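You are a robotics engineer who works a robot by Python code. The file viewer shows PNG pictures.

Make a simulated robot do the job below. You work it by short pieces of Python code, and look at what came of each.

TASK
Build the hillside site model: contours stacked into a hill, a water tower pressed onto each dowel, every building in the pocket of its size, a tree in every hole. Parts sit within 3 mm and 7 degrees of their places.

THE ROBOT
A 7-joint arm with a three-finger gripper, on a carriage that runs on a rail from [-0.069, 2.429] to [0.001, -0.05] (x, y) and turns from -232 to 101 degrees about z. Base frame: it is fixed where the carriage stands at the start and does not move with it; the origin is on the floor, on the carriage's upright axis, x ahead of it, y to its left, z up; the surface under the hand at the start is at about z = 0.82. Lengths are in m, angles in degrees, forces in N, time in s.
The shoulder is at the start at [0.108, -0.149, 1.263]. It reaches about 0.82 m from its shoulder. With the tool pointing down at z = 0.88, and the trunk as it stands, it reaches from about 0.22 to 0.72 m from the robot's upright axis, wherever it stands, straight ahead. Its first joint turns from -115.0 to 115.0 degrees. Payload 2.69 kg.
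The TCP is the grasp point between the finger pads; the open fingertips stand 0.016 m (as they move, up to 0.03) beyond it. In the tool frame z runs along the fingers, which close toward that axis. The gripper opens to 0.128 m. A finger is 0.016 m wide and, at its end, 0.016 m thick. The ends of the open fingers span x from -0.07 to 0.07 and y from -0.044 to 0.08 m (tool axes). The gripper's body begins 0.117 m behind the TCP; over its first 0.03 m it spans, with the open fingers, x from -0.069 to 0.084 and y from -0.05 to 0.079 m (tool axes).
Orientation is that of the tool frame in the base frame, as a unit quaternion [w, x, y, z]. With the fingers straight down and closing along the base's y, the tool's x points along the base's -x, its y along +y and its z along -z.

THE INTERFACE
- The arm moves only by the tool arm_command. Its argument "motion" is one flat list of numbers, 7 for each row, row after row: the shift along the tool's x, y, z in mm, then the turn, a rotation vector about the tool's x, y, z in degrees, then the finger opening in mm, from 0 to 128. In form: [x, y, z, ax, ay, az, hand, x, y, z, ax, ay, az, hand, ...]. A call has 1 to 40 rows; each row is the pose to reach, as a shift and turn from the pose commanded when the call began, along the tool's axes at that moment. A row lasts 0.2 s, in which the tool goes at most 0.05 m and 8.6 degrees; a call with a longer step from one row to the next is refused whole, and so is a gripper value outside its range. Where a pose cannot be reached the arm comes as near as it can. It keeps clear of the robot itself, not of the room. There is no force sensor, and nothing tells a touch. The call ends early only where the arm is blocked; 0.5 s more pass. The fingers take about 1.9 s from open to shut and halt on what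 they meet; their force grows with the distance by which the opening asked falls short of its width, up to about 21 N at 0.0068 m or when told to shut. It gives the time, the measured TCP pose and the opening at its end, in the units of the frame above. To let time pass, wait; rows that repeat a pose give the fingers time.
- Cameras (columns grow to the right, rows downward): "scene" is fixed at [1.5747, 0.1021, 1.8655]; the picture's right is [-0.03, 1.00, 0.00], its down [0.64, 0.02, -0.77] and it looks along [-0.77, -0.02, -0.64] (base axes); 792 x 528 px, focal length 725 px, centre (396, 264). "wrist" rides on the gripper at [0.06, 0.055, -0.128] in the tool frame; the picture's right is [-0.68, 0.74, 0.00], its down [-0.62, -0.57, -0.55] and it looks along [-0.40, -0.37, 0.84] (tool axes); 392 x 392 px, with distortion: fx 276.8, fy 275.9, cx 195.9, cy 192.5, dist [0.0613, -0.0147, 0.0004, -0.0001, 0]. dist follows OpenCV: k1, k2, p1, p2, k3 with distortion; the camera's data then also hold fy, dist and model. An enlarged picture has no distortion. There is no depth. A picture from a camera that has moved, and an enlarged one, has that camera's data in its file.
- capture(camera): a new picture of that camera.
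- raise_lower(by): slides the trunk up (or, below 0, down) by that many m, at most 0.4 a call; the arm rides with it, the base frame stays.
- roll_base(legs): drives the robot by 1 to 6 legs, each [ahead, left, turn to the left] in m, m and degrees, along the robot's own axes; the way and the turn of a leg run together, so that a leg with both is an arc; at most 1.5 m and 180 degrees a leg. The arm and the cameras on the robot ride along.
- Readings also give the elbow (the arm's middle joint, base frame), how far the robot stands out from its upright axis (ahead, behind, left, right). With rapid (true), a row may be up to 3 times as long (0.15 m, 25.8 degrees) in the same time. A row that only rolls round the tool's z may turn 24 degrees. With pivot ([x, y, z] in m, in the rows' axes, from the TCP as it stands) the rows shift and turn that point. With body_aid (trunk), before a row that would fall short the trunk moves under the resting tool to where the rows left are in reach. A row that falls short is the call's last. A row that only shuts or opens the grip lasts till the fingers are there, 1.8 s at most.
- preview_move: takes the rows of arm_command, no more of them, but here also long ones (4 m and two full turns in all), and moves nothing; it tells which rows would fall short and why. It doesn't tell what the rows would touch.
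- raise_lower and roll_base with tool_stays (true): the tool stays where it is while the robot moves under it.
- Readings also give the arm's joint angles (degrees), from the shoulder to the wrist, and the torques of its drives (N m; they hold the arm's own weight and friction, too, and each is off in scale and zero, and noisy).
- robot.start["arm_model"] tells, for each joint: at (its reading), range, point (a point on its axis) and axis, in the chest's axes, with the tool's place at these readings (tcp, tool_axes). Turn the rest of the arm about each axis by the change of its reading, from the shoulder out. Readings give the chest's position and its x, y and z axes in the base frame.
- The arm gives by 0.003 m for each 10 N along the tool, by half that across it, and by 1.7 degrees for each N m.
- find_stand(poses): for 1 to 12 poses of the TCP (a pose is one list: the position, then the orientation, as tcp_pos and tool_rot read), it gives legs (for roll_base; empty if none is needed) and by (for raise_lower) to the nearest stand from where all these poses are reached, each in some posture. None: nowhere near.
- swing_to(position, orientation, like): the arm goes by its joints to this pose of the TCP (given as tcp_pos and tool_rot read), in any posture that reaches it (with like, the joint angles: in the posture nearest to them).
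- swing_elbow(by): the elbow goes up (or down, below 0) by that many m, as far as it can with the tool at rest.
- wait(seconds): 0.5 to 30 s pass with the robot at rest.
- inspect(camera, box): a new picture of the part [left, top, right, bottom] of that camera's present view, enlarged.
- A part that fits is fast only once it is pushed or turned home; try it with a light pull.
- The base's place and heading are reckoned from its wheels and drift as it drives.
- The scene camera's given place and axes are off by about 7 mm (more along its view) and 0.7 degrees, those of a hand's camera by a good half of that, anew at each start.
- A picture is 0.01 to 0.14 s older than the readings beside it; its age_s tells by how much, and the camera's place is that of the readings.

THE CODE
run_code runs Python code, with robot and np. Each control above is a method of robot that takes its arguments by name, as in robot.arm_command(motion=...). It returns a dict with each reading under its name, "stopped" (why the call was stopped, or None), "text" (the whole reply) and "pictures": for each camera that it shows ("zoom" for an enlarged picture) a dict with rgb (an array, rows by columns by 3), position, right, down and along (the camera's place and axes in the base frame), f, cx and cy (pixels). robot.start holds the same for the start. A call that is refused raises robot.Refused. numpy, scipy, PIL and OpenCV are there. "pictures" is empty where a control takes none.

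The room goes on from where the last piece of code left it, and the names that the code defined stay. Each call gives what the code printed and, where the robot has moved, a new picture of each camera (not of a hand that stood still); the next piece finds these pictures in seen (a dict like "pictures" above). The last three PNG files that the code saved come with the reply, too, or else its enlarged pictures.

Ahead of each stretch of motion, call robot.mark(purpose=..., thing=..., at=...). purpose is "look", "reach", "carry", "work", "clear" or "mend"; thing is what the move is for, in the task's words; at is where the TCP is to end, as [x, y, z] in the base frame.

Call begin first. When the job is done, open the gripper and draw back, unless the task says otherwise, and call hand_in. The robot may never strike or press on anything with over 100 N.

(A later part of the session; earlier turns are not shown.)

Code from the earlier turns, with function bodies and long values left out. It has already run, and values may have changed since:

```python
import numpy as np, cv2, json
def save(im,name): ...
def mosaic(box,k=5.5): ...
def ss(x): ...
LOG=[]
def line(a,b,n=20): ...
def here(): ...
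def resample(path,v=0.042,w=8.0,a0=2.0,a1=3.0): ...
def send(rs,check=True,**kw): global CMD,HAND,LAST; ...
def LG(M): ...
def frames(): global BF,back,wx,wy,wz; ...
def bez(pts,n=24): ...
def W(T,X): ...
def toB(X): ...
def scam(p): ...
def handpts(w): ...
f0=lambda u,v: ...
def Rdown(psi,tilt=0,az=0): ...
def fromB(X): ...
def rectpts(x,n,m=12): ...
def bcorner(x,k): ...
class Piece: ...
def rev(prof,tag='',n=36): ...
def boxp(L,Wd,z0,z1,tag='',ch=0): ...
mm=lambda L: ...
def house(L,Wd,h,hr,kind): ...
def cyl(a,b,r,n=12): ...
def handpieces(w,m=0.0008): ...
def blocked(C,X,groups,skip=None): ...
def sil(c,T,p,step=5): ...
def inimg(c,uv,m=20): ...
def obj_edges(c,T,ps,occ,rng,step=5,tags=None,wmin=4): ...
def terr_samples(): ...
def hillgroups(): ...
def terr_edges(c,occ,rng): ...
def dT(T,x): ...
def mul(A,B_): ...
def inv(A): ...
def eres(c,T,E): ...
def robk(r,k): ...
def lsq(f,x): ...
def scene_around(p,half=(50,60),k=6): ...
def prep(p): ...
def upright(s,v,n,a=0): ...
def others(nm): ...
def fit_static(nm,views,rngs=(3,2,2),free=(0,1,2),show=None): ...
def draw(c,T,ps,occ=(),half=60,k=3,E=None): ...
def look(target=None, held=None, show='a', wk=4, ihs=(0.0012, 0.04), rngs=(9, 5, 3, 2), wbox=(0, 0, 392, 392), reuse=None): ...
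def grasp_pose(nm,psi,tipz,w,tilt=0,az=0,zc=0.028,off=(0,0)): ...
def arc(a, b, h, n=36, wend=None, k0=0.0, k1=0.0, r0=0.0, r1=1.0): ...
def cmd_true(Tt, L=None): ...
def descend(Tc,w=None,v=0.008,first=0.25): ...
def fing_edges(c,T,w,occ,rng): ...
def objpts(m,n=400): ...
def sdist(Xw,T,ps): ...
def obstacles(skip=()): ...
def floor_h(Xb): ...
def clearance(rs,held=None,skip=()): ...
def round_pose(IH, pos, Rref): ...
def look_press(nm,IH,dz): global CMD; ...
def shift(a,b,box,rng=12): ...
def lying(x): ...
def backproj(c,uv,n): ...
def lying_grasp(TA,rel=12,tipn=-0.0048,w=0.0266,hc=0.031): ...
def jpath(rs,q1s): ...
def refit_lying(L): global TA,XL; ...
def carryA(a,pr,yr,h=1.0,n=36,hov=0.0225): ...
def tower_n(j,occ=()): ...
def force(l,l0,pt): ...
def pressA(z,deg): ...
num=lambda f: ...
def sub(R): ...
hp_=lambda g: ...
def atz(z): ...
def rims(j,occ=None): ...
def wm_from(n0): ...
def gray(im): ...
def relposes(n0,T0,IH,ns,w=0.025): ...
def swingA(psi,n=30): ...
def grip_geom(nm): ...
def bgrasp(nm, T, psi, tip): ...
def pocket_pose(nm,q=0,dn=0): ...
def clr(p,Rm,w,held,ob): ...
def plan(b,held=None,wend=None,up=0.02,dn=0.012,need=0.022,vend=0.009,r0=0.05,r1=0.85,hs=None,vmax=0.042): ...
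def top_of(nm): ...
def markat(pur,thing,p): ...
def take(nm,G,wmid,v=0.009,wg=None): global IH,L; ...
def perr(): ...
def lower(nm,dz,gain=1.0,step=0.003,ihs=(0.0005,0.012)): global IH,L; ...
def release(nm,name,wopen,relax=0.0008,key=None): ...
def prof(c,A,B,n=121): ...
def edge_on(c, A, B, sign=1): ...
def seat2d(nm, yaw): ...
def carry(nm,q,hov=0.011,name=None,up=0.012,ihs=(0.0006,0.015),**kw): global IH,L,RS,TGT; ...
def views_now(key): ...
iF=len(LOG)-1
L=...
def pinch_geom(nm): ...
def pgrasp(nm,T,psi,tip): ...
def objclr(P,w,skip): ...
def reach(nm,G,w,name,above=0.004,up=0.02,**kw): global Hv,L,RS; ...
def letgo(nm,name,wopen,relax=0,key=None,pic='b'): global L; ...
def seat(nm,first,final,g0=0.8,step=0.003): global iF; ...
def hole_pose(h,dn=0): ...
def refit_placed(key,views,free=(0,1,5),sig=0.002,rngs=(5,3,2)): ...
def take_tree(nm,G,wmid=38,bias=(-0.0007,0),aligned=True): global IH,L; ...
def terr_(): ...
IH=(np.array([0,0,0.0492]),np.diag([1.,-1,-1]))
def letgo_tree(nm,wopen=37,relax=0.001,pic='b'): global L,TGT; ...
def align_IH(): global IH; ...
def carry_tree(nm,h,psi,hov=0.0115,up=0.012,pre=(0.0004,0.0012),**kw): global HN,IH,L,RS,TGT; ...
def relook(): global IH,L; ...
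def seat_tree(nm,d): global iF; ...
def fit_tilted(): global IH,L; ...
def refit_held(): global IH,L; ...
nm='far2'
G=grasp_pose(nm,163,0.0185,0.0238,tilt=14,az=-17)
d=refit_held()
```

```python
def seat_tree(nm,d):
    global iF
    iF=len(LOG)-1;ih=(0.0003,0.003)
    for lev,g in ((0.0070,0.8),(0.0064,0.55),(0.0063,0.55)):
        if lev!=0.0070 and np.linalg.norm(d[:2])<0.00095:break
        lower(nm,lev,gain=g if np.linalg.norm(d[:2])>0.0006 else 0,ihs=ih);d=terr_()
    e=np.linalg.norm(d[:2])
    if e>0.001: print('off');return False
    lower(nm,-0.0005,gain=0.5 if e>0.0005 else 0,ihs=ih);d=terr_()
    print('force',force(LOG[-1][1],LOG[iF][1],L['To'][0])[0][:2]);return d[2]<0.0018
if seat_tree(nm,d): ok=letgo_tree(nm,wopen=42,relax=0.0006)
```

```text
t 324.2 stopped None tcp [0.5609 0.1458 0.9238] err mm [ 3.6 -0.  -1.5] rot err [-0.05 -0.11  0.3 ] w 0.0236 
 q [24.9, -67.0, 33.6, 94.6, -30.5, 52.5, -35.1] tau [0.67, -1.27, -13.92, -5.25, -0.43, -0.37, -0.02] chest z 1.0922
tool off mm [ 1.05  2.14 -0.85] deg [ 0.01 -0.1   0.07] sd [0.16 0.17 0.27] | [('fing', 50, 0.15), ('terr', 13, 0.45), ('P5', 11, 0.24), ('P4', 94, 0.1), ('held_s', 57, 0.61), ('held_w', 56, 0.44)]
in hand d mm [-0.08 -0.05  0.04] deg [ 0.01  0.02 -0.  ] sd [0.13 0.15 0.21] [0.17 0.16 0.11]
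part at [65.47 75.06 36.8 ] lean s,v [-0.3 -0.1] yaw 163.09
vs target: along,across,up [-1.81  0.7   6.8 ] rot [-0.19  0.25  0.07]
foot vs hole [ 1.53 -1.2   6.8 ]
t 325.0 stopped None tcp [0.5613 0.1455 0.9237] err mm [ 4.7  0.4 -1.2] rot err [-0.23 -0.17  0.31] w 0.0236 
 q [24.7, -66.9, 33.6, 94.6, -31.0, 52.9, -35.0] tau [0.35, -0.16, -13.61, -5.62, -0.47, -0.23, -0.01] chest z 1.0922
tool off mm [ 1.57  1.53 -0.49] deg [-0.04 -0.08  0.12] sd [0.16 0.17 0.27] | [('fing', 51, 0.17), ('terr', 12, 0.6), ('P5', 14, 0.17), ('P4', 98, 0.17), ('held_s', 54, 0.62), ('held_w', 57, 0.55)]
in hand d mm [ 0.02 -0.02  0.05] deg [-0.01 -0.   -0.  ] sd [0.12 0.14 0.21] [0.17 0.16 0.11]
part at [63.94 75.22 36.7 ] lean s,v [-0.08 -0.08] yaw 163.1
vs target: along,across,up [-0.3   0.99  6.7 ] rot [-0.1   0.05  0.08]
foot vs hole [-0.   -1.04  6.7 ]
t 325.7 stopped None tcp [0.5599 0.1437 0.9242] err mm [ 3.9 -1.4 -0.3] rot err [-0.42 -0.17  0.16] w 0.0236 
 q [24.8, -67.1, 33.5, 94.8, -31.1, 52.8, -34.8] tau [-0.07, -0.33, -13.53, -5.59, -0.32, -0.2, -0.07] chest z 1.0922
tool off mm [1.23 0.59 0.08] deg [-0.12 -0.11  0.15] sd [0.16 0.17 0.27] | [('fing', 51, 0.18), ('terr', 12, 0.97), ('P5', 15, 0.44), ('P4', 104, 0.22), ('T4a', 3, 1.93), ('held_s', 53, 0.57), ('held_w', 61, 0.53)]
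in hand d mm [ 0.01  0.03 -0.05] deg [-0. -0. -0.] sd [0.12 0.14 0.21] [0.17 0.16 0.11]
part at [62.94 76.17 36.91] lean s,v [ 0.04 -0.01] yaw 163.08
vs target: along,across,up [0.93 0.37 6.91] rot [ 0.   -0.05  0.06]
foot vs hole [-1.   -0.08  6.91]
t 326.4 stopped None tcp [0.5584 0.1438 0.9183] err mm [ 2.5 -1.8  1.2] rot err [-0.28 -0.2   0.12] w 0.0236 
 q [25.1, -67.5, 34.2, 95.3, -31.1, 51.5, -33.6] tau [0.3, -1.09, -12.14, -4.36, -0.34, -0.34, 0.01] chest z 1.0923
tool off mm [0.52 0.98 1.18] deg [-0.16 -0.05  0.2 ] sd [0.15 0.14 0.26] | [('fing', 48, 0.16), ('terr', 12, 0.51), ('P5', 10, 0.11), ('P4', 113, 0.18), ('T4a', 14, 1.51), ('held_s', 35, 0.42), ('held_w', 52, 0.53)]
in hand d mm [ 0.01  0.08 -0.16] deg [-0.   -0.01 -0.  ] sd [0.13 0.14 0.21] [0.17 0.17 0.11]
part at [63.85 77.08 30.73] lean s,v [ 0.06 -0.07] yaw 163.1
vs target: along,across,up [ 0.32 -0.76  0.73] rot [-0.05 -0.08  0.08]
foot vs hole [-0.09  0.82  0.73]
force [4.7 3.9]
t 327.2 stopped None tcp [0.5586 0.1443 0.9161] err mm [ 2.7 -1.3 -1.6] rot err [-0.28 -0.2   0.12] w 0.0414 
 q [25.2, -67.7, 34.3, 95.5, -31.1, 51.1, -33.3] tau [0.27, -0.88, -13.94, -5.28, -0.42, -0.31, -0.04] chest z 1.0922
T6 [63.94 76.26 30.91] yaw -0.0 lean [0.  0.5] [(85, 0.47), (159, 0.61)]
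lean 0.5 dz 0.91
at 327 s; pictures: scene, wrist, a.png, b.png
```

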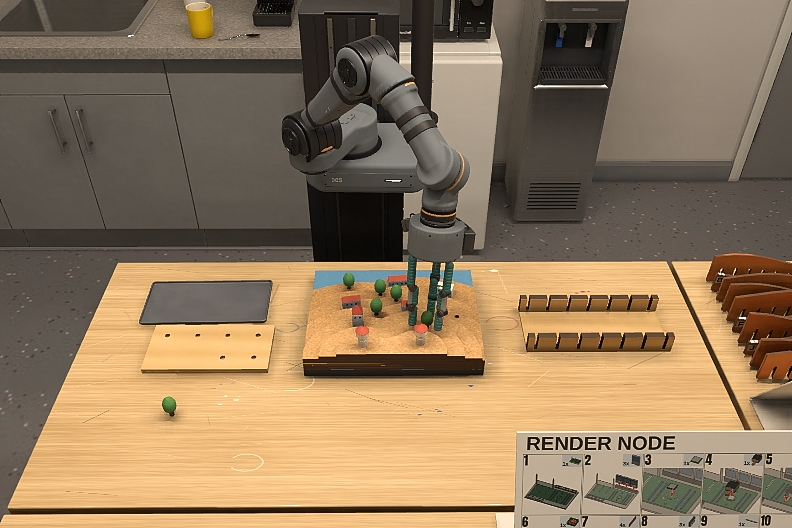

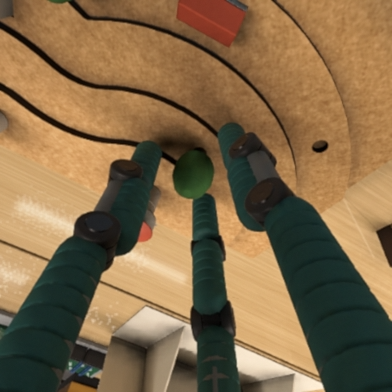

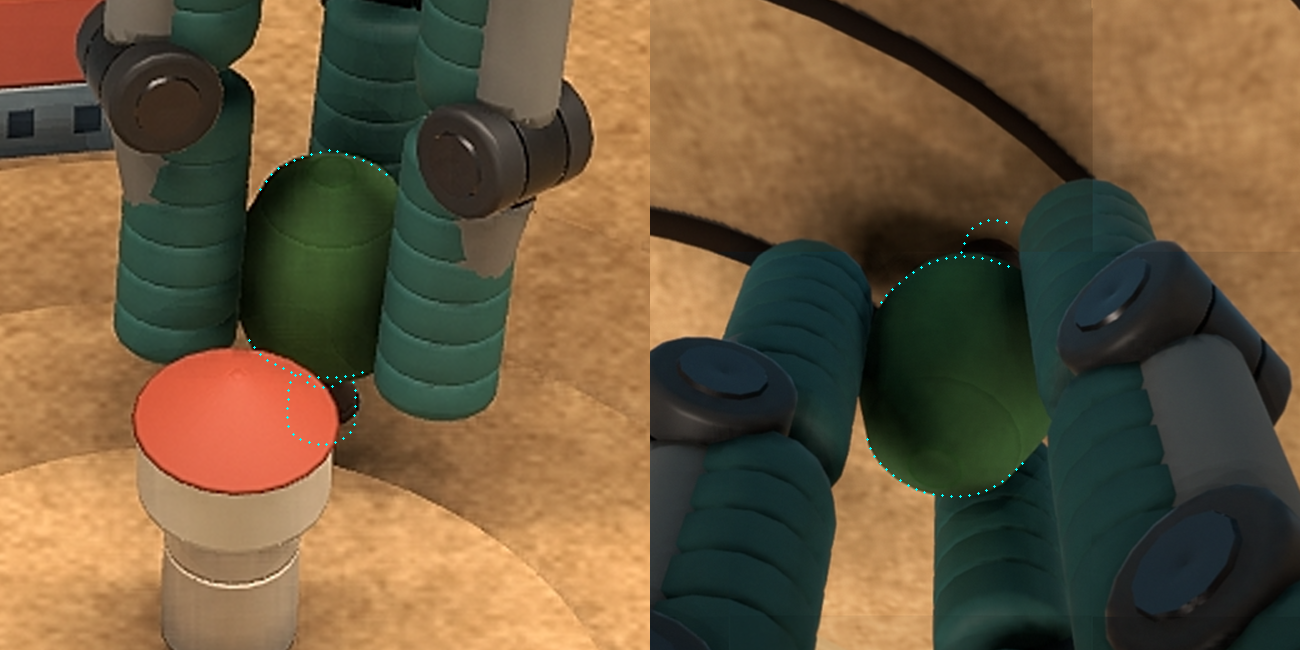

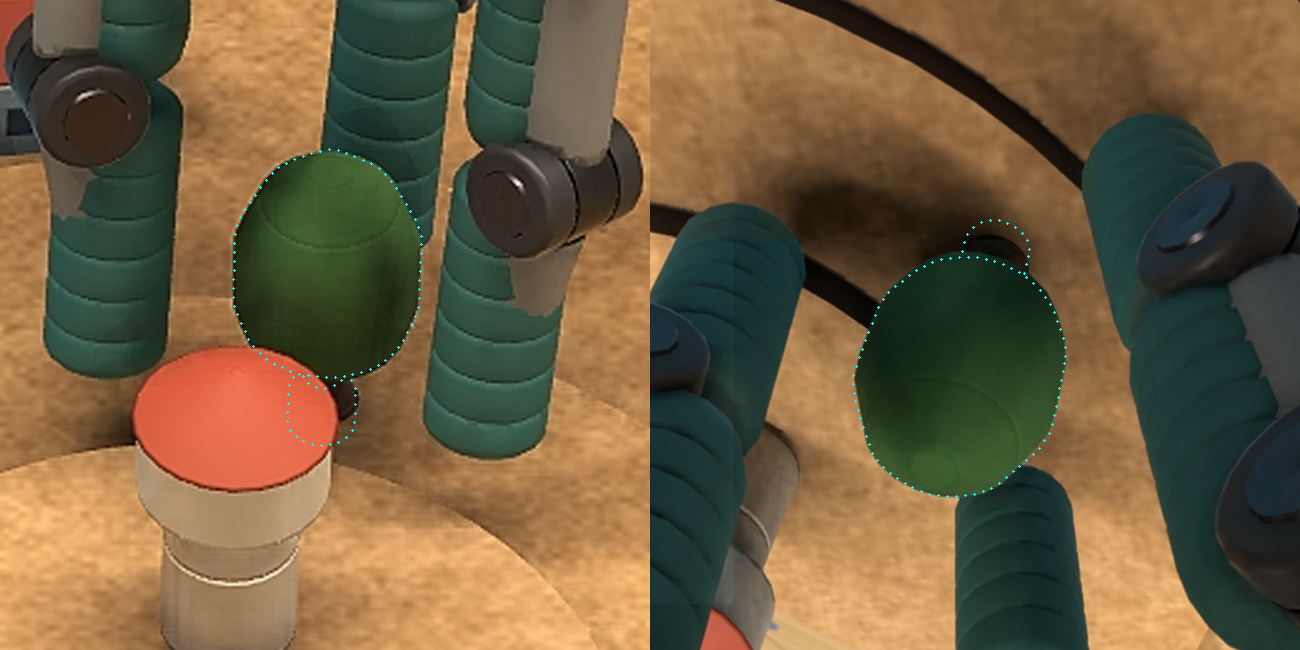

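```python
nm='far1';G=grasp_pose(nm,157,0.0185,0.0238,tilt=14,az=-23)
reach(nm,G,56,'tree',above=0.010,up=0.036,vmax=0.038,need=0.026)
```

```text
h 0.988 21 rows 3:7T6 10:7T6 16:13T6 23:24 35:28 37:34 37:34 35:27 36:31 37:52 37:75 37:95 37:110 37:117 37:89 36:76 30:63 23:46 17:35 11:27 2:25
t 331.9 stopped None tcp [ 0.7316 -0.3097  0.9043] err mm [ 3.7 -1.1  0. ] rot err [-0.39 -0.29  0.15] w 0.0552 
 q [34.8, -16.3, 60.7, 43.7, -21.0, 72.3, -106.7] tau [0.78, -0.9, -18.3, -6.34, -0.11, -0.5, -0.04] chest z 1.09
tool off mm [0.89 0.47 0.83] deg [ 0.04 -0.    0.07] sd [0.22 0.13 0.25] | [('fing', 80, 0.37), ('far1', 63, 1.25)]
target in tool mm [ 0.82  0.82 58.2 ]
err [ 0.45 -0.9   0.83]
at 332 s; pictures: scene, wrist, a.png
```

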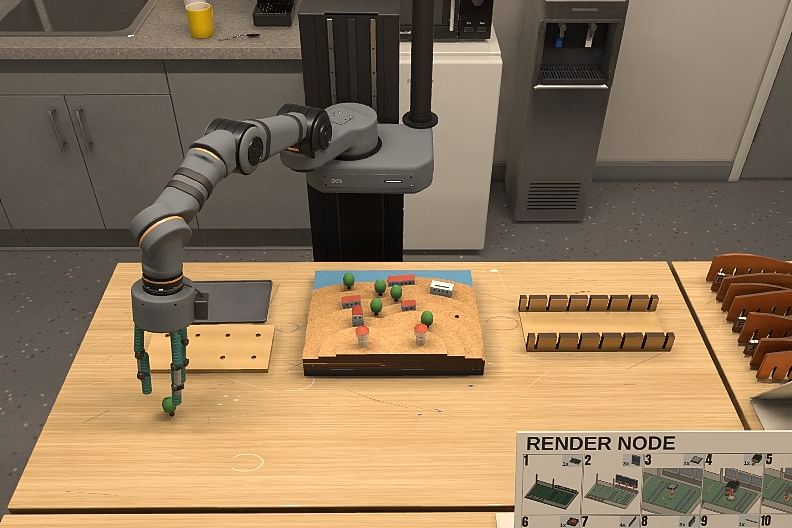

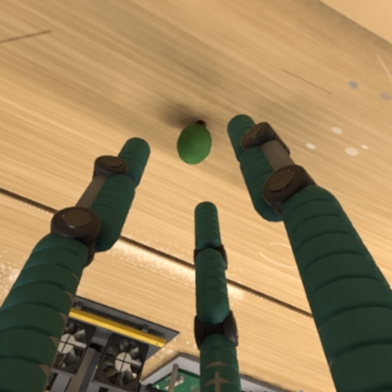

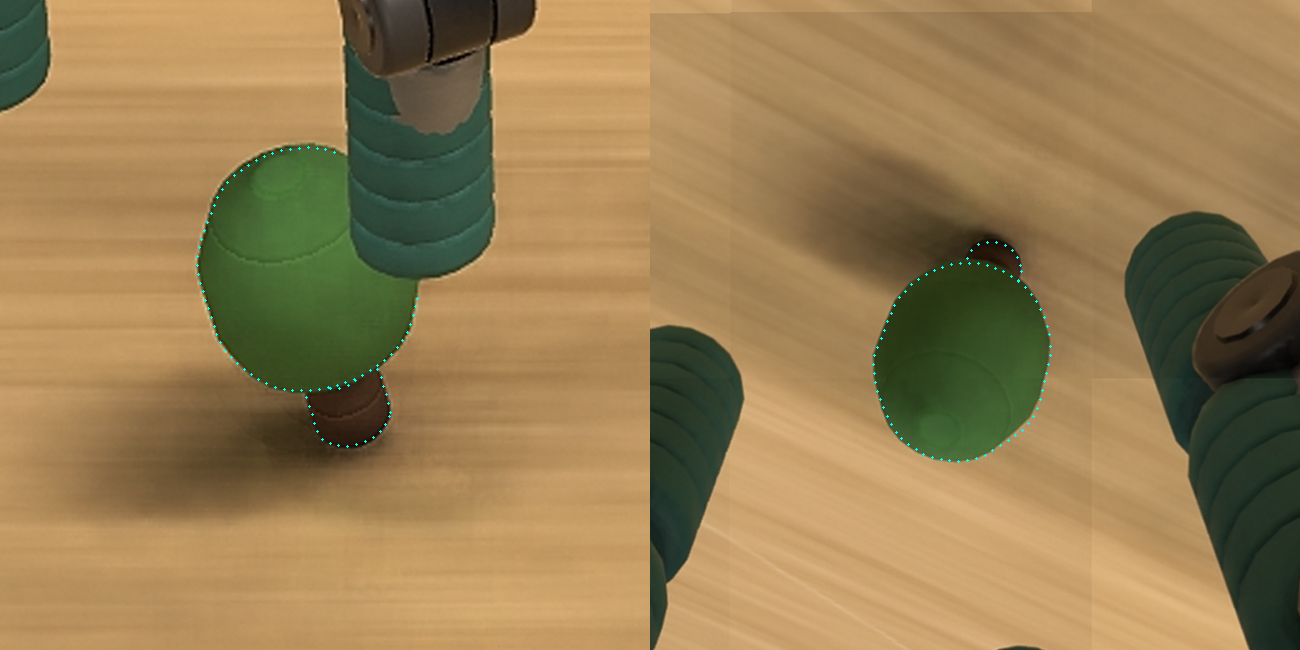

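```python
take_tree(nm,G,wmid=43,bias=(0.0004,0));fit_tilted()
for psi in (160,175,190):
    P=round_pose(IH,hole_pose('T4b')[0],Rdown(psi));X=toB(W(P,handpts(0.042)))
    print(psi,objclr(P,0.042,(nm,)),'floor',round((X[:,2]-floor_h(X)).min()*1000,1))
```

```text
6 rows
t 333.5 stopped None tcp [ 0.7406 -0.3144  0.8681] err mm [ 4.8 -2.2  0.3] rot err [-0.26 -0.22  0.23] w 0.0435 
 q [33.3, -14.2, 66.6, 39.8, -20.1, 69.9, -106.6] tau [0.76, -1.25, -18.87, -6.03, -0.06, -0.5, 0.01] chest z 1.09
tool off mm [ 1.19 -0.37  0.44] deg [ 0.   -0.03  0.05] sd [0.15 0.11 0.17] | [('fing', 84, 0.22), ('far1', 76, 0.77)]
target in tool mm [-0.53  0.85 20.2 ]
err [-0.85 -0.68 -0.39] [-0.04 -0.03 -0.02]
t 334.7 stopped None tcp [ 0.7397 -0.3136  0.868 ] err mm [ 4.4 -1.9  0.4] rot err [-0.23 -0.07  0.23] w 0.0241 
 q [33.7, -14.6, 66.3, 40.6, -19.9, 69.3, -106.3] tau [0.27, -0.46, -18.36, -6.63, -0.13, -0.36, -0.1] chest z 1.09
tool off mm [-0.13  0.03  0.03] deg [ 0.01  0.03 -0.01] sd [0.67 0.38 0.79] | [('fing', 66, 0.31), ('held_s', 38, 0.75), ('held_w', 44, 0.73)]
in hand d mm [-0.06 -1.29 -0.43] deg [-2.55 -0.15  0.  ] sd [0.2  0.22 0.35] [0.79 0.81 0.11]
part at [-402.15  -95.14  -18.24] lean s,v [ 4.63 10.38] yaw 156.89
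foot in tool [ 0.01 -0.18 47.75]
0 81 lean in hand [-0.6 -4.9] foot [ 0.2  1.2 47.8]
0.33 85 lean in hand [-0.7 -9.7] foot [ 0.3  3.7 47.6]
0.66 104 lean in hand [ -0.5 -13.9] foot [ 0.2  6.1 47.2]
1 105 lean in hand [ -0.8 -15.2] foot [ 0.4  6.9 47.1]
tool off mm [ 0.26 -0.54  0.03] deg [-0.01 -0.02 -0.  ] sd [0.66 0.37 0.78] | [('fing', 67, 0.15), ('held_s', 38, 0.3), ('held_w', 66, 0.84)]
in hand d mm [-0.01 -0.07  0.03] deg [-0.04 -0.04  0.  ] sd [0.15 0.19 0.32] [0.71 0.59 0.11]
part at [-400.37  -88.98  -19.3 ] lean s,v [ 0.25 -1.59] yaw 156.94
160 [(np.float64(24.0), 'P2'), (np.float64(26.6), 'towerB')] floor 6.3
175 [(np.float64(23.5), 'P2'), (np.float64(23.6), 'towerB')] floor 4.6
190 [(np.float64(23.2), 'towerB'), (np.float64(23.7), 'P2')] floor 3.2
at 335 s; pictures: scene, wrist, a.png
```

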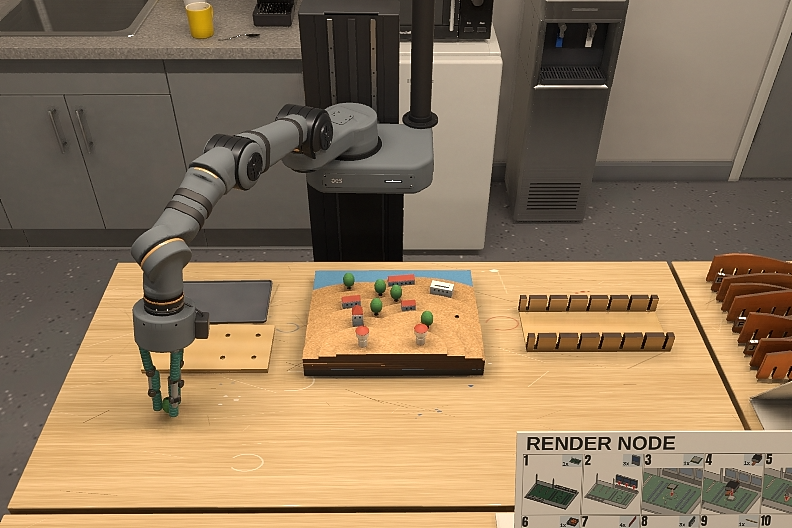

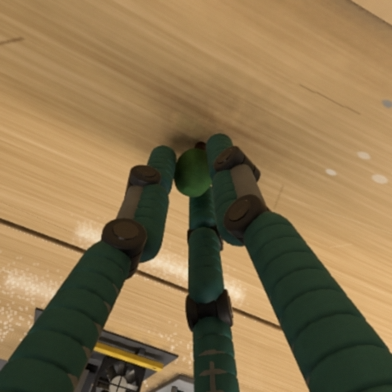

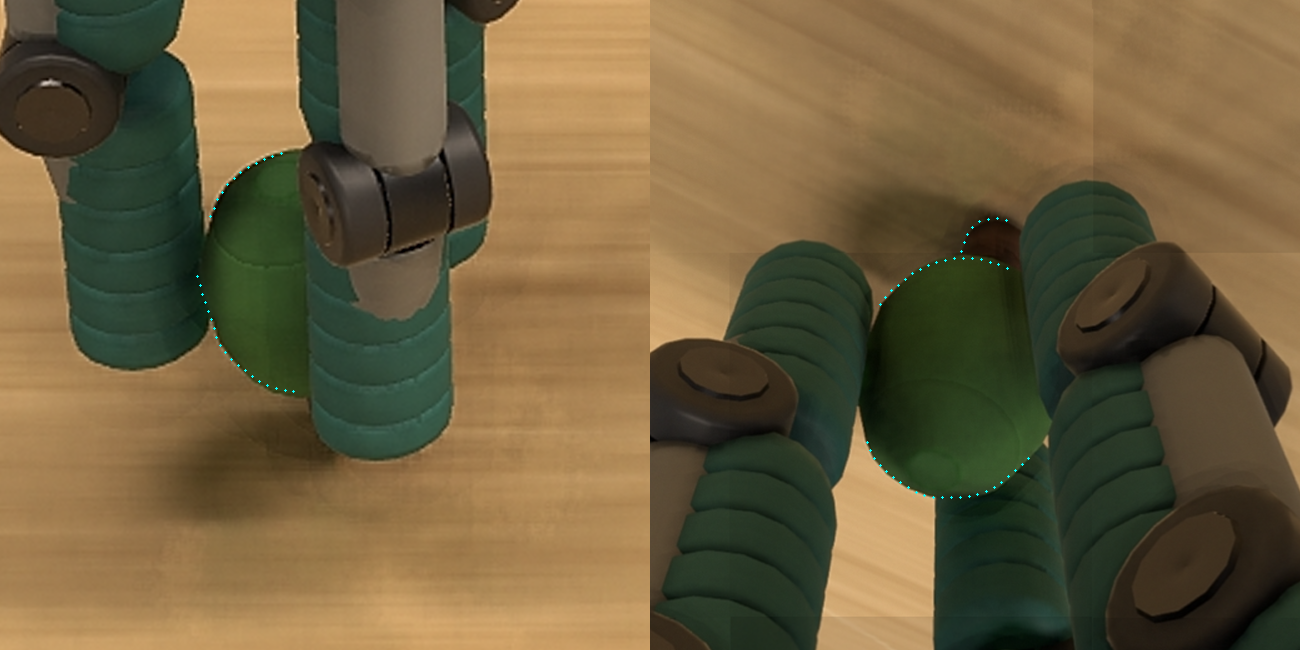

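```python
d=carry_tree(nm,'T4b',163,dn=0.03,pre=(0.0006,0.0014),need=0.028);d=refit_held()
```

```text
h 1.012 24 rows 2:3floor 13:16floor 28:44 35:79 36:104 37:117 37:125 37:130 37:122 37:100 37:73 37:51 37:40 37:36 37:38 37:42 37:35 37:37 33:50 26:45 20:29 14:14floor 7:7floor 2:5floor
t 339.8 stopped None tcp [0.516  0.204  0.9141] err mm [ 4.2 -1.7 -3.4] rot err [ 0.08 -0.05  0.3 ] w 0.0241 
 q [18.3, -71.0, 32.8, 98.6, -33.8, 50.8, -21.0] tau [0.64, -1.08, -13.64, -5.08, -0.45, -0.31, -0.03] chest z 1.0901
tool off mm [ 0.72  0.83 -1.95] deg [ 0.2  -0.08  0.15] sd [0.12 0.13 0.25] | [('fing', 52, 0.29), ('towerB', 55, 0.99), ('P4', 130, 0.19), ('P2', 70, 0.35), ('T6', 66, 1.04), ('held_s', 65, 0.51), ('held_w', 66, 0.52)]
in hand d mm [-0.02 -0.11 -0.01] deg [ 0.33  0.32 -0.  ] sd [0.13 0.15 0.23] [0.47 0.38 0.11]
part at [125.41 118.03  27.59] lean s,v [-0.41  0.49] yaw 163.26
foot in tool [ 0.24  6.61 47.13]
foot vs hole [-0.33 -0.49  9.59]
tool off mm [ 0.73  0.83 -1.98] deg [ 0.18 -0.08  0.14] sd [0.12 0.13 0.25] | [('fing', 52, 0.3), ('towerB', 55, 1.01), ('P4', 130, 0.18), ('P2', 70, 0.3), ('T6', 65, 1.05), ('held_s', 65, 0.44), ('held_w', 61, 0.56)]
in hand d mm [-0.01 -0.01 -0.  ] deg [ 0.03  0.   -0.  ] sd [0.13 0.15 0.23] [0.58 0.43 0.11]
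part at [125.41 117.64  27.6 ] lean s,v [-0.48  1.17] yaw 163.25
lean in hand [ -0.2 -14.3] foot [ 0.11  6.26 47.17]
foot vs hole [-0.33 -0.88  9.6 ]
at 340 s; pictures: scene, wrist, a.png
```

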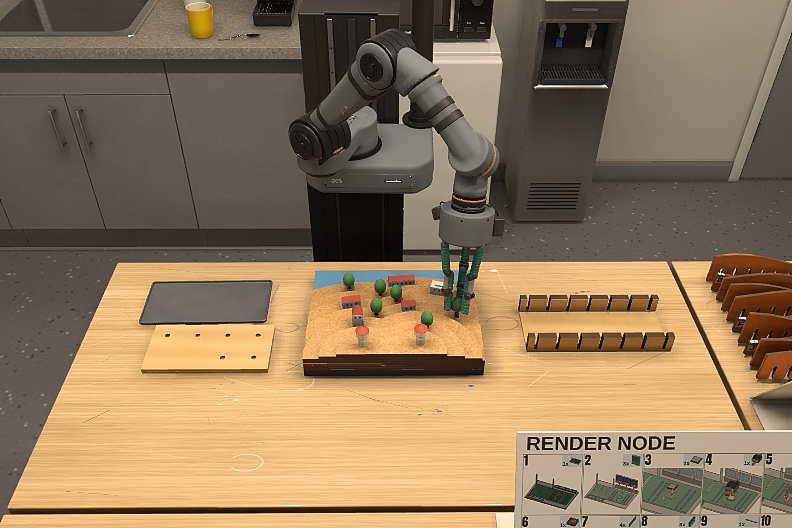

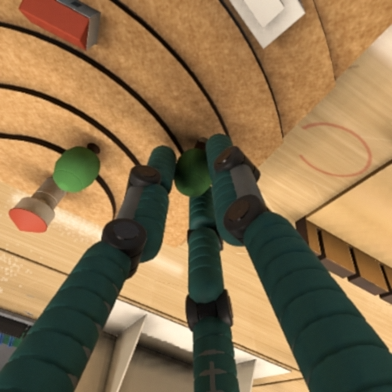

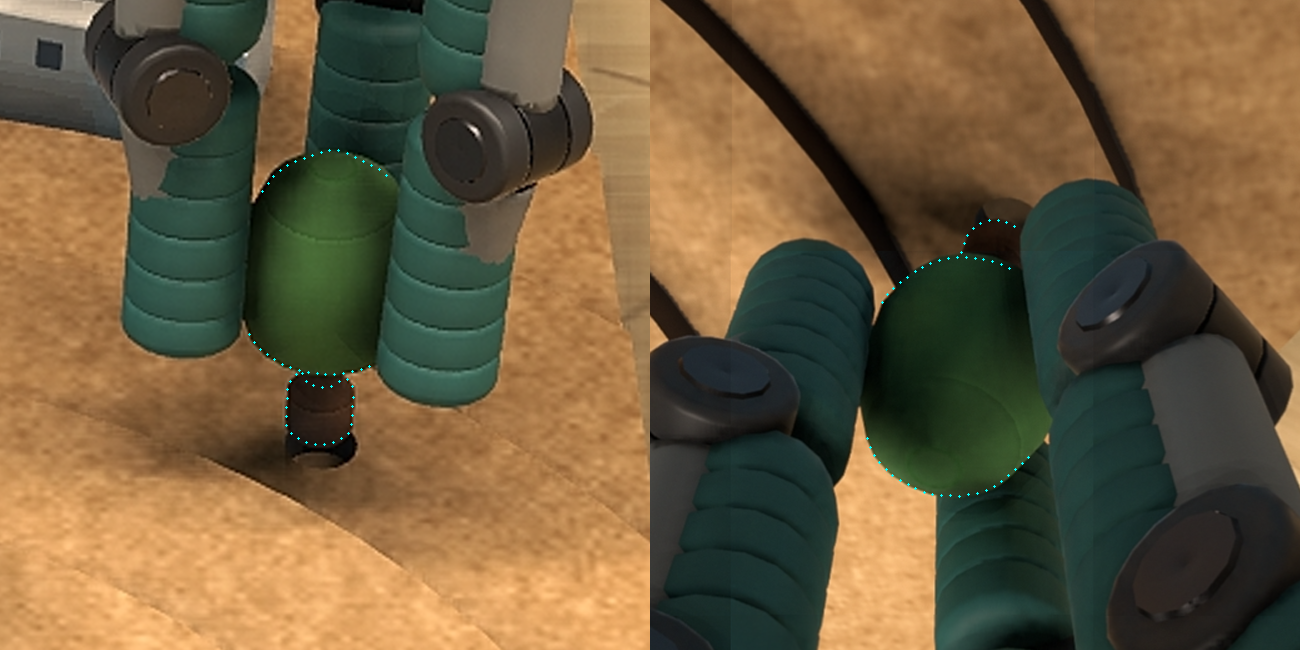

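```python
if seat_tree(nm,d): ok=letgo_tree(nm,wopen=44,relax=0.0006)
```

```text
t 340.8 stopped None tcp [0.5146 0.2059 0.9136] err mm [ 2.8 -0.4 -1.4] rot err [-0.24 -0.14 -0.03] w 0.0241 
 q [17.4, -69.9, 33.5, 97.6, -33.5, 52.3, -22.0] tau [0.0, -0.78, -13.77, -5.39, -0.54, -0.13, -0.01] chest z 1.0901
tool off mm [ 0.44  0.99 -1.37] deg [ 0.01 -0.16 -0.03] sd [0.11 0.12 0.23] | [('fing', 52, 0.25), ('towerB', 56, 1.08), ('P4', 134, 0.21), ('P2', 72, 0.18), ('T6', 65, 1.04), ('held_s', 63, 0.64), ('held_w', 61, 0.57)]
in hand d mm [ 0.01 -0.08  0.17] deg [-0.   -0.02 -0.  ] sd [0.11 0.13 0.19] [0.17 0.16 0.11]
part at [125.62 118.46  25.5 ] lean s,v [0.1 0.3] yaw 162.97
vs target: along,across,up [0.1  0.08 7.5 ] rot [ 0.32 -0.01 -0.14]
foot vs hole [-0.12 -0.05  7.5 ]
t 341.7 stopped None tcp [0.5153 0.2045 0.9051] err mm [ 3.5 -1.8 -1.9] rot err [-0.24 -0.14 -0.03] w 0.0241 
 q [17.5, -70.1, 34.5, 97.7, -33.6, 51.1, -21.1] tau [0.19, -0.39, -13.06, -5.11, -0.3, -0.18, -0.08] chest z 1.0901
tool off mm [ 0.95  1.26 -0.11] deg [ 0.11 -0.18 -0.05] sd [0.11 0.1  0.23] | [('fing', 52, 0.27), ('towerB', 52, 0.94), ('P4', 141, 0.3), ('P2', 75, 0.27), ('T6', 72, 0.94), ('held_s', 50, 0.6), ('held_w', 45, 0.38)]
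in hand d mm [-0.1  -0.01 -0.04] deg [ 0.01  0.   -0.  ] sd [0.13 0.14 0.19] [0.17 0.17 0.11]
part at [126.05 117.9   18.84] lean s,v [0.   0.33] yaw 162.94
vs target: along,across,up [-0.48  0.5   0.84] rot [ 0.32  0.1  -0.17]
foot vs hole [ 0.31 -0.62  0.84]
force [ 1.4 -0.1]
t 342.4 stopped None tcp [0.5153 0.2045 0.905 ] err mm [ 3.5 -1.8 -2.6] rot err [-0.24 -0.14 -0.03] w 0.0444 
 q [17.6, -70.1, 34.4, 97.8, -33.6, 51.1, -21.1] tau [0.46, -0.83, -13.69, -5.12, -0.43, -0.21, -0.05] chest z 1.0901
T4b [125.74 118.52  18.73] yaw 0.0 lean [ 0.8 -1.4] [(97, 0.46), (179, 0.48)]
lean 1.6 dz 0.73
at 342 s; pictures: scene, wrist, a.png, b.png
```

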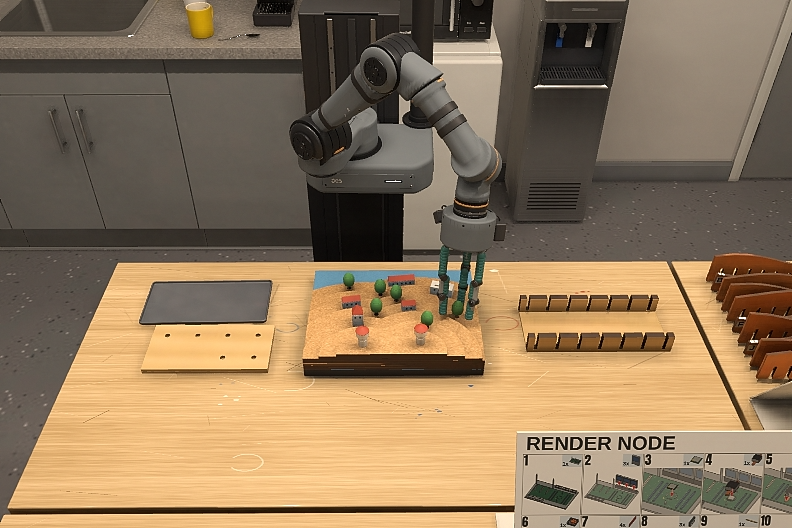

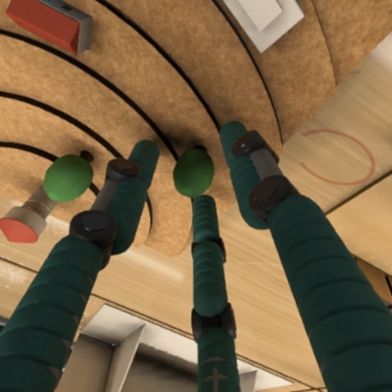

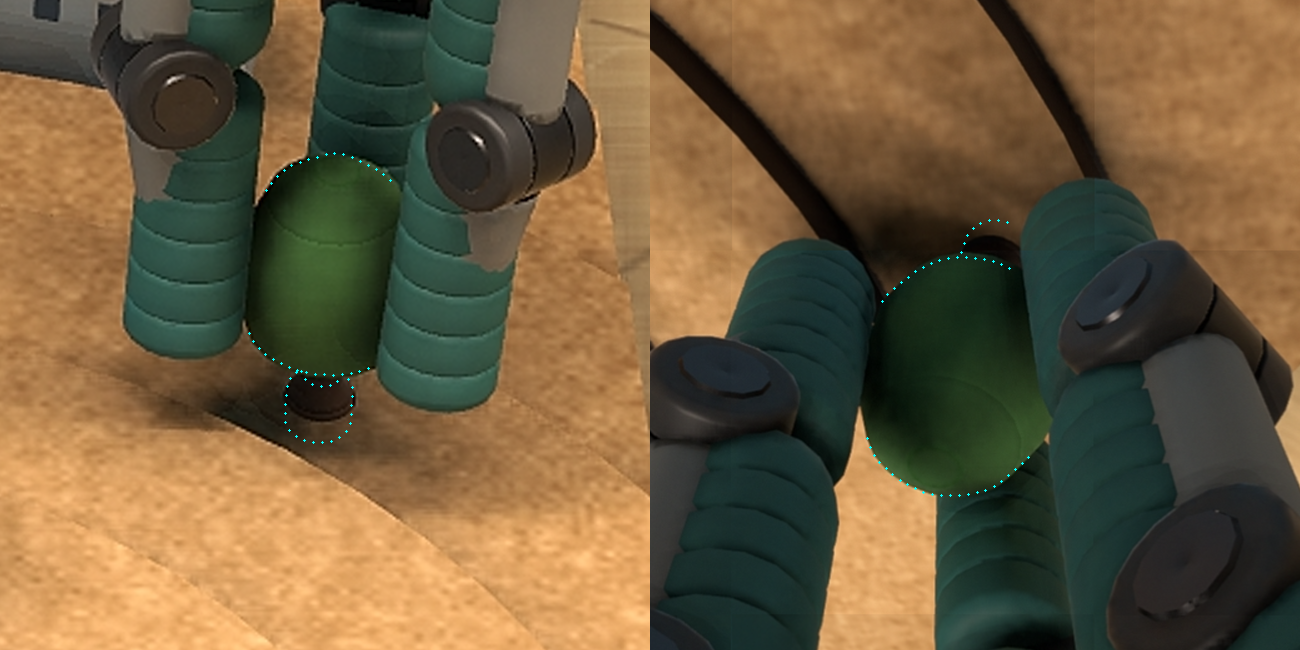

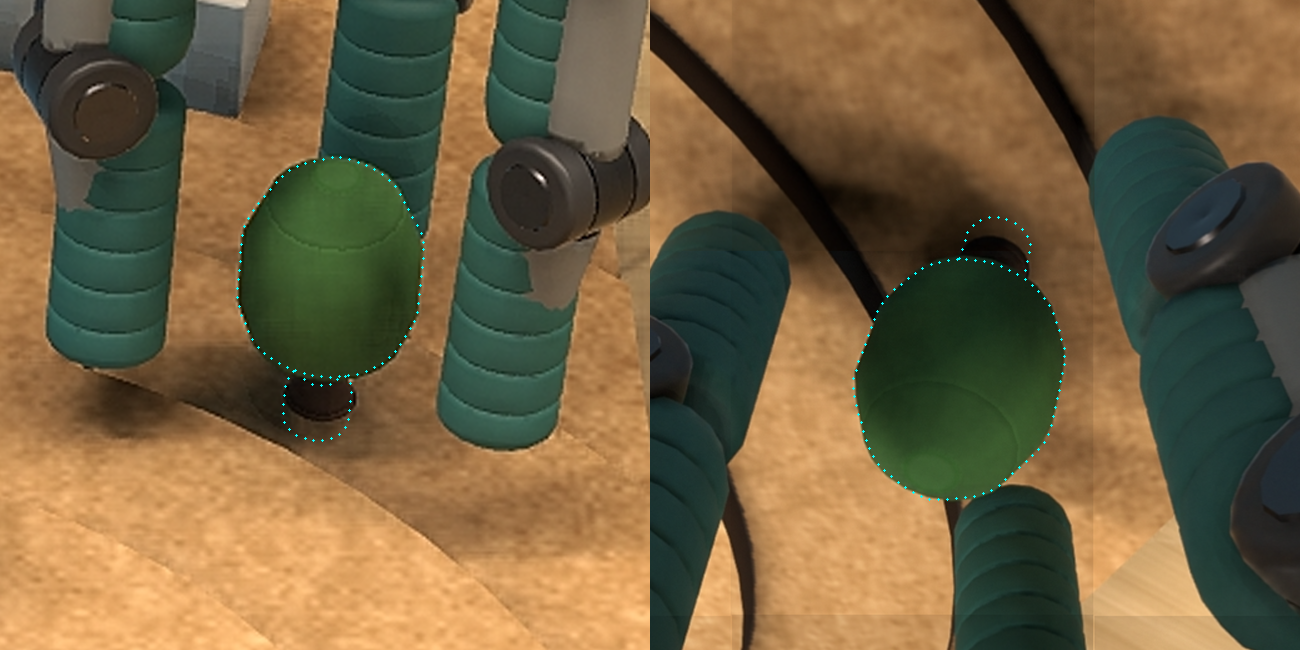

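```python
a=here();z=-a[1][:,2];p1=a[0]+z*0.03;pe=np.array([0.47,0.235,1.06])
path=line(a,(p1,a[1],46),5)+[(p,a[1],46+34*ss((k+1)/16)) for k,p in enumerate(bez([p1,p1+z*0.05,pe-wz*0.03,pe],16))]
RS=resample(path,v=[0.011]*5+list(np.linspace(0.016,0.036,16)),a0=1.5,a1=2.5);_=clearance(RS)
markat('clear','tree',pe);send(RS)
mf=prep(mosaic([290,255,500,385],6));cf=scam(mf);save(cv2.resize(mf['rgb'],None,fx=1.25,fy=1.25,interpolation=cv2.INTER_CUBIC),'a')
```

```text
hand-obj [(7, 'T4b'), (8, 'T4b'), (12, 'T4b'), (18, 'T4b'), 29, 43, 60, 72, 85, 98, 102]
hand-floor [13, 22, 32, 43, 58, 75, 99, 120, 144, 167, 173]
t 345.0 stopped None tcp [0.4729 0.2319 1.0581] err mm [ 2.9 -3.1 -1.9] rot err [-0.09 -0.15  0.08] w 0.0794 
 q [5.2, -63.3, 17.3, 87.1, -39.4, 85.0, -36.7] tau [-0.05, -0.69, -11.4, -6.05, -0.62, -0.23, -0.02] chest z 1.0901
at 345 s; pictures: scene, wrist, a.png
```

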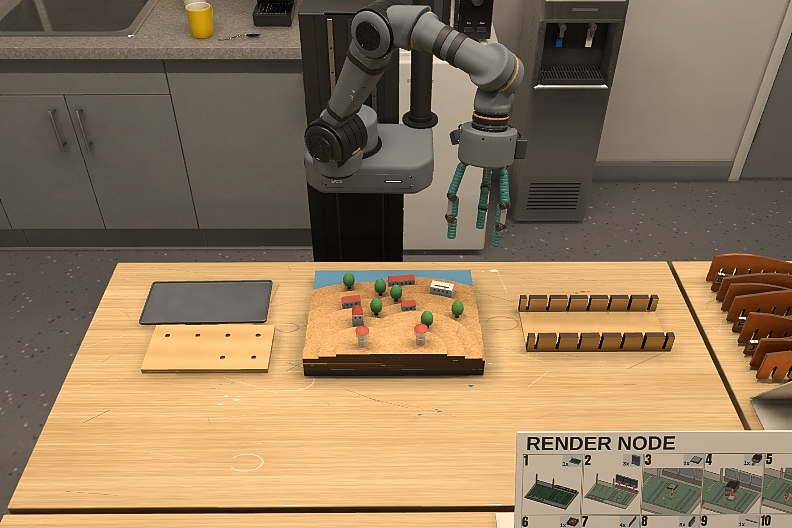

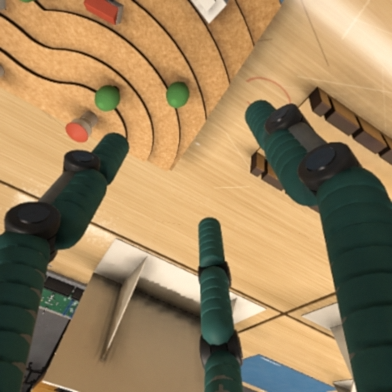

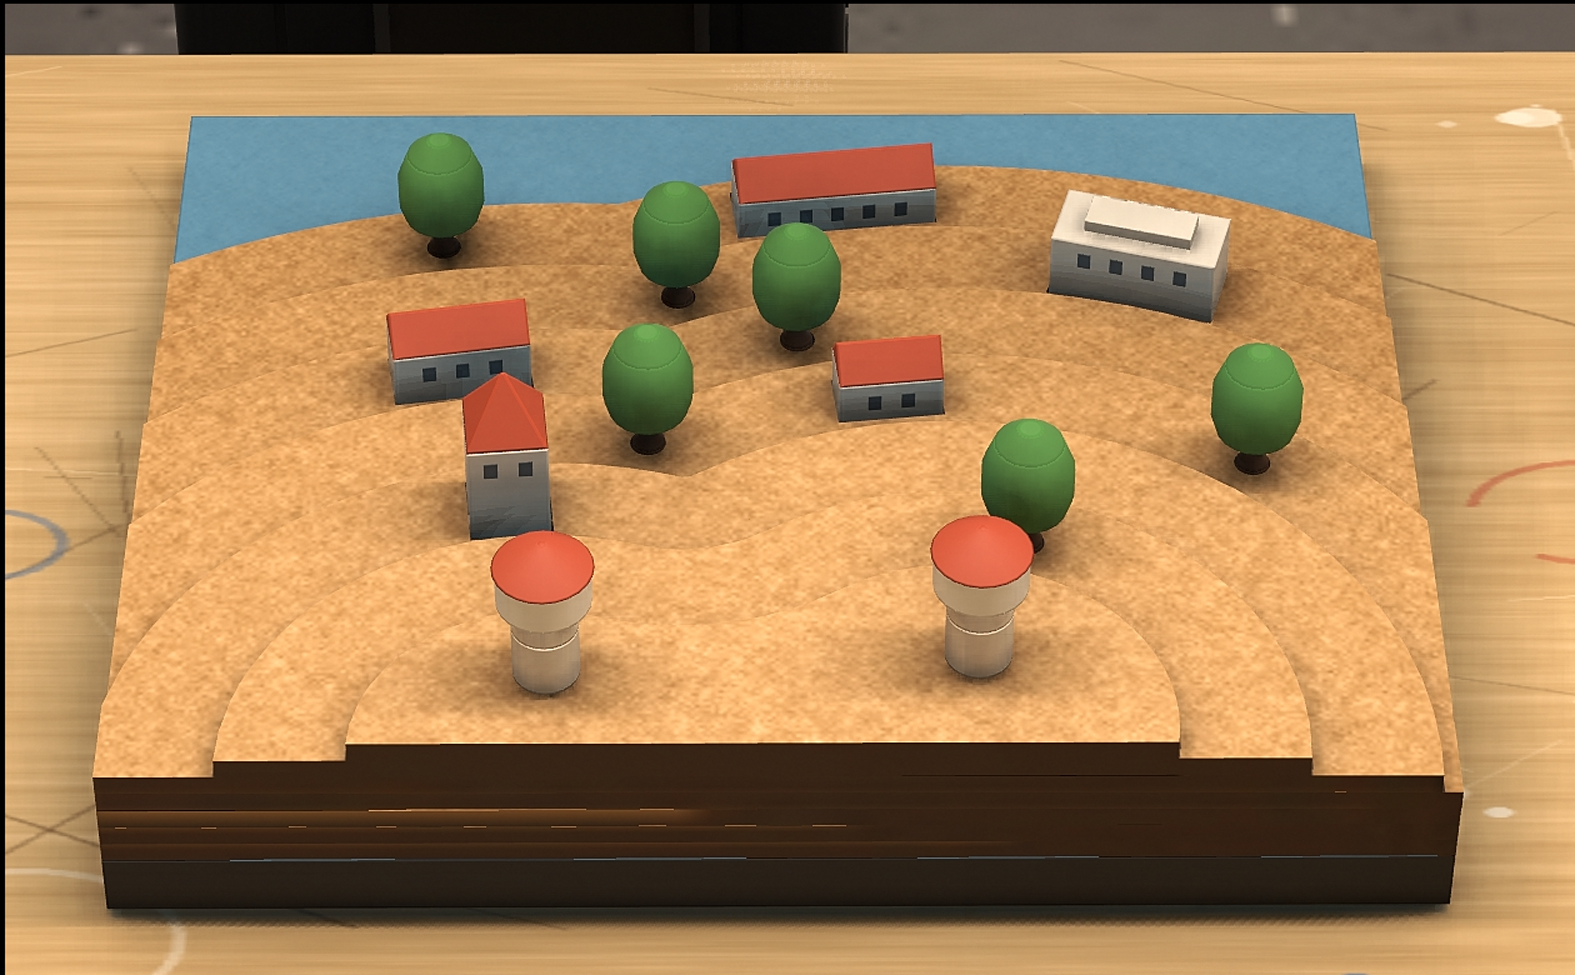

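```python
r=robot.capture(camera="scene")
pic=r["pictures"]["scene"]
from PIL import Image
Image.fromarray(pic["rgb"]).save("final_scene.png")
print(r["text"][:800])
try:
    print(rims(0)); print(rims(1))
except Exception as e:
    print("err",e)
```

```text
taken
rims 0 [43.8, 43.6, 43.1]
[43.8, 43.6, 43.1]
rims 1 [43.9, 43.6, 43.1]
[43.9, 43.6, 43.1]
at 345 s; pictures: final_scene.png
```

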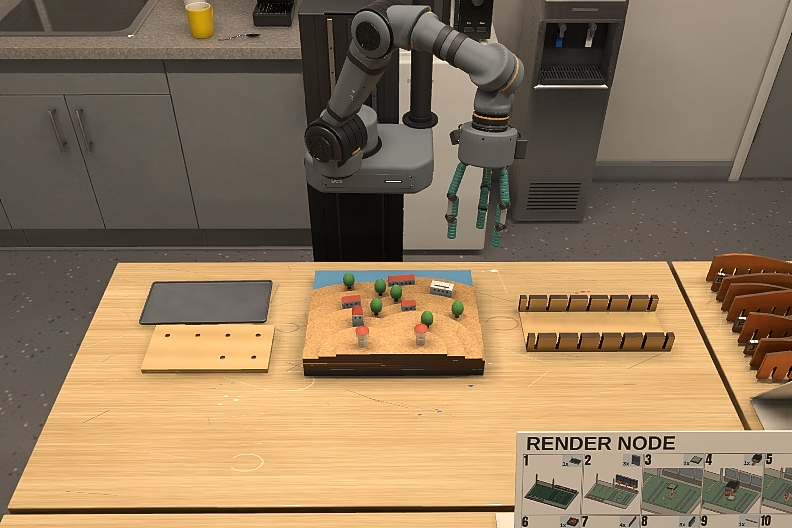

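```python
r=robot.inspect(camera="scene",box=[295,255,495,385])
Image.fromarray(r["pictures"]["zoom"]["rgb"]).save("final_zoom.png")
```

```text
at 345 s; pictures: final_zoom.png
```

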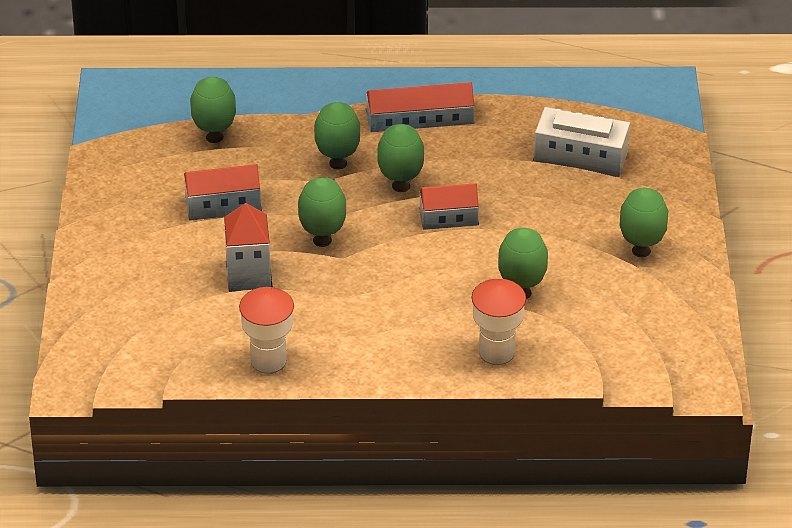

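Request:
hand_in()

```text
Handed in.
```

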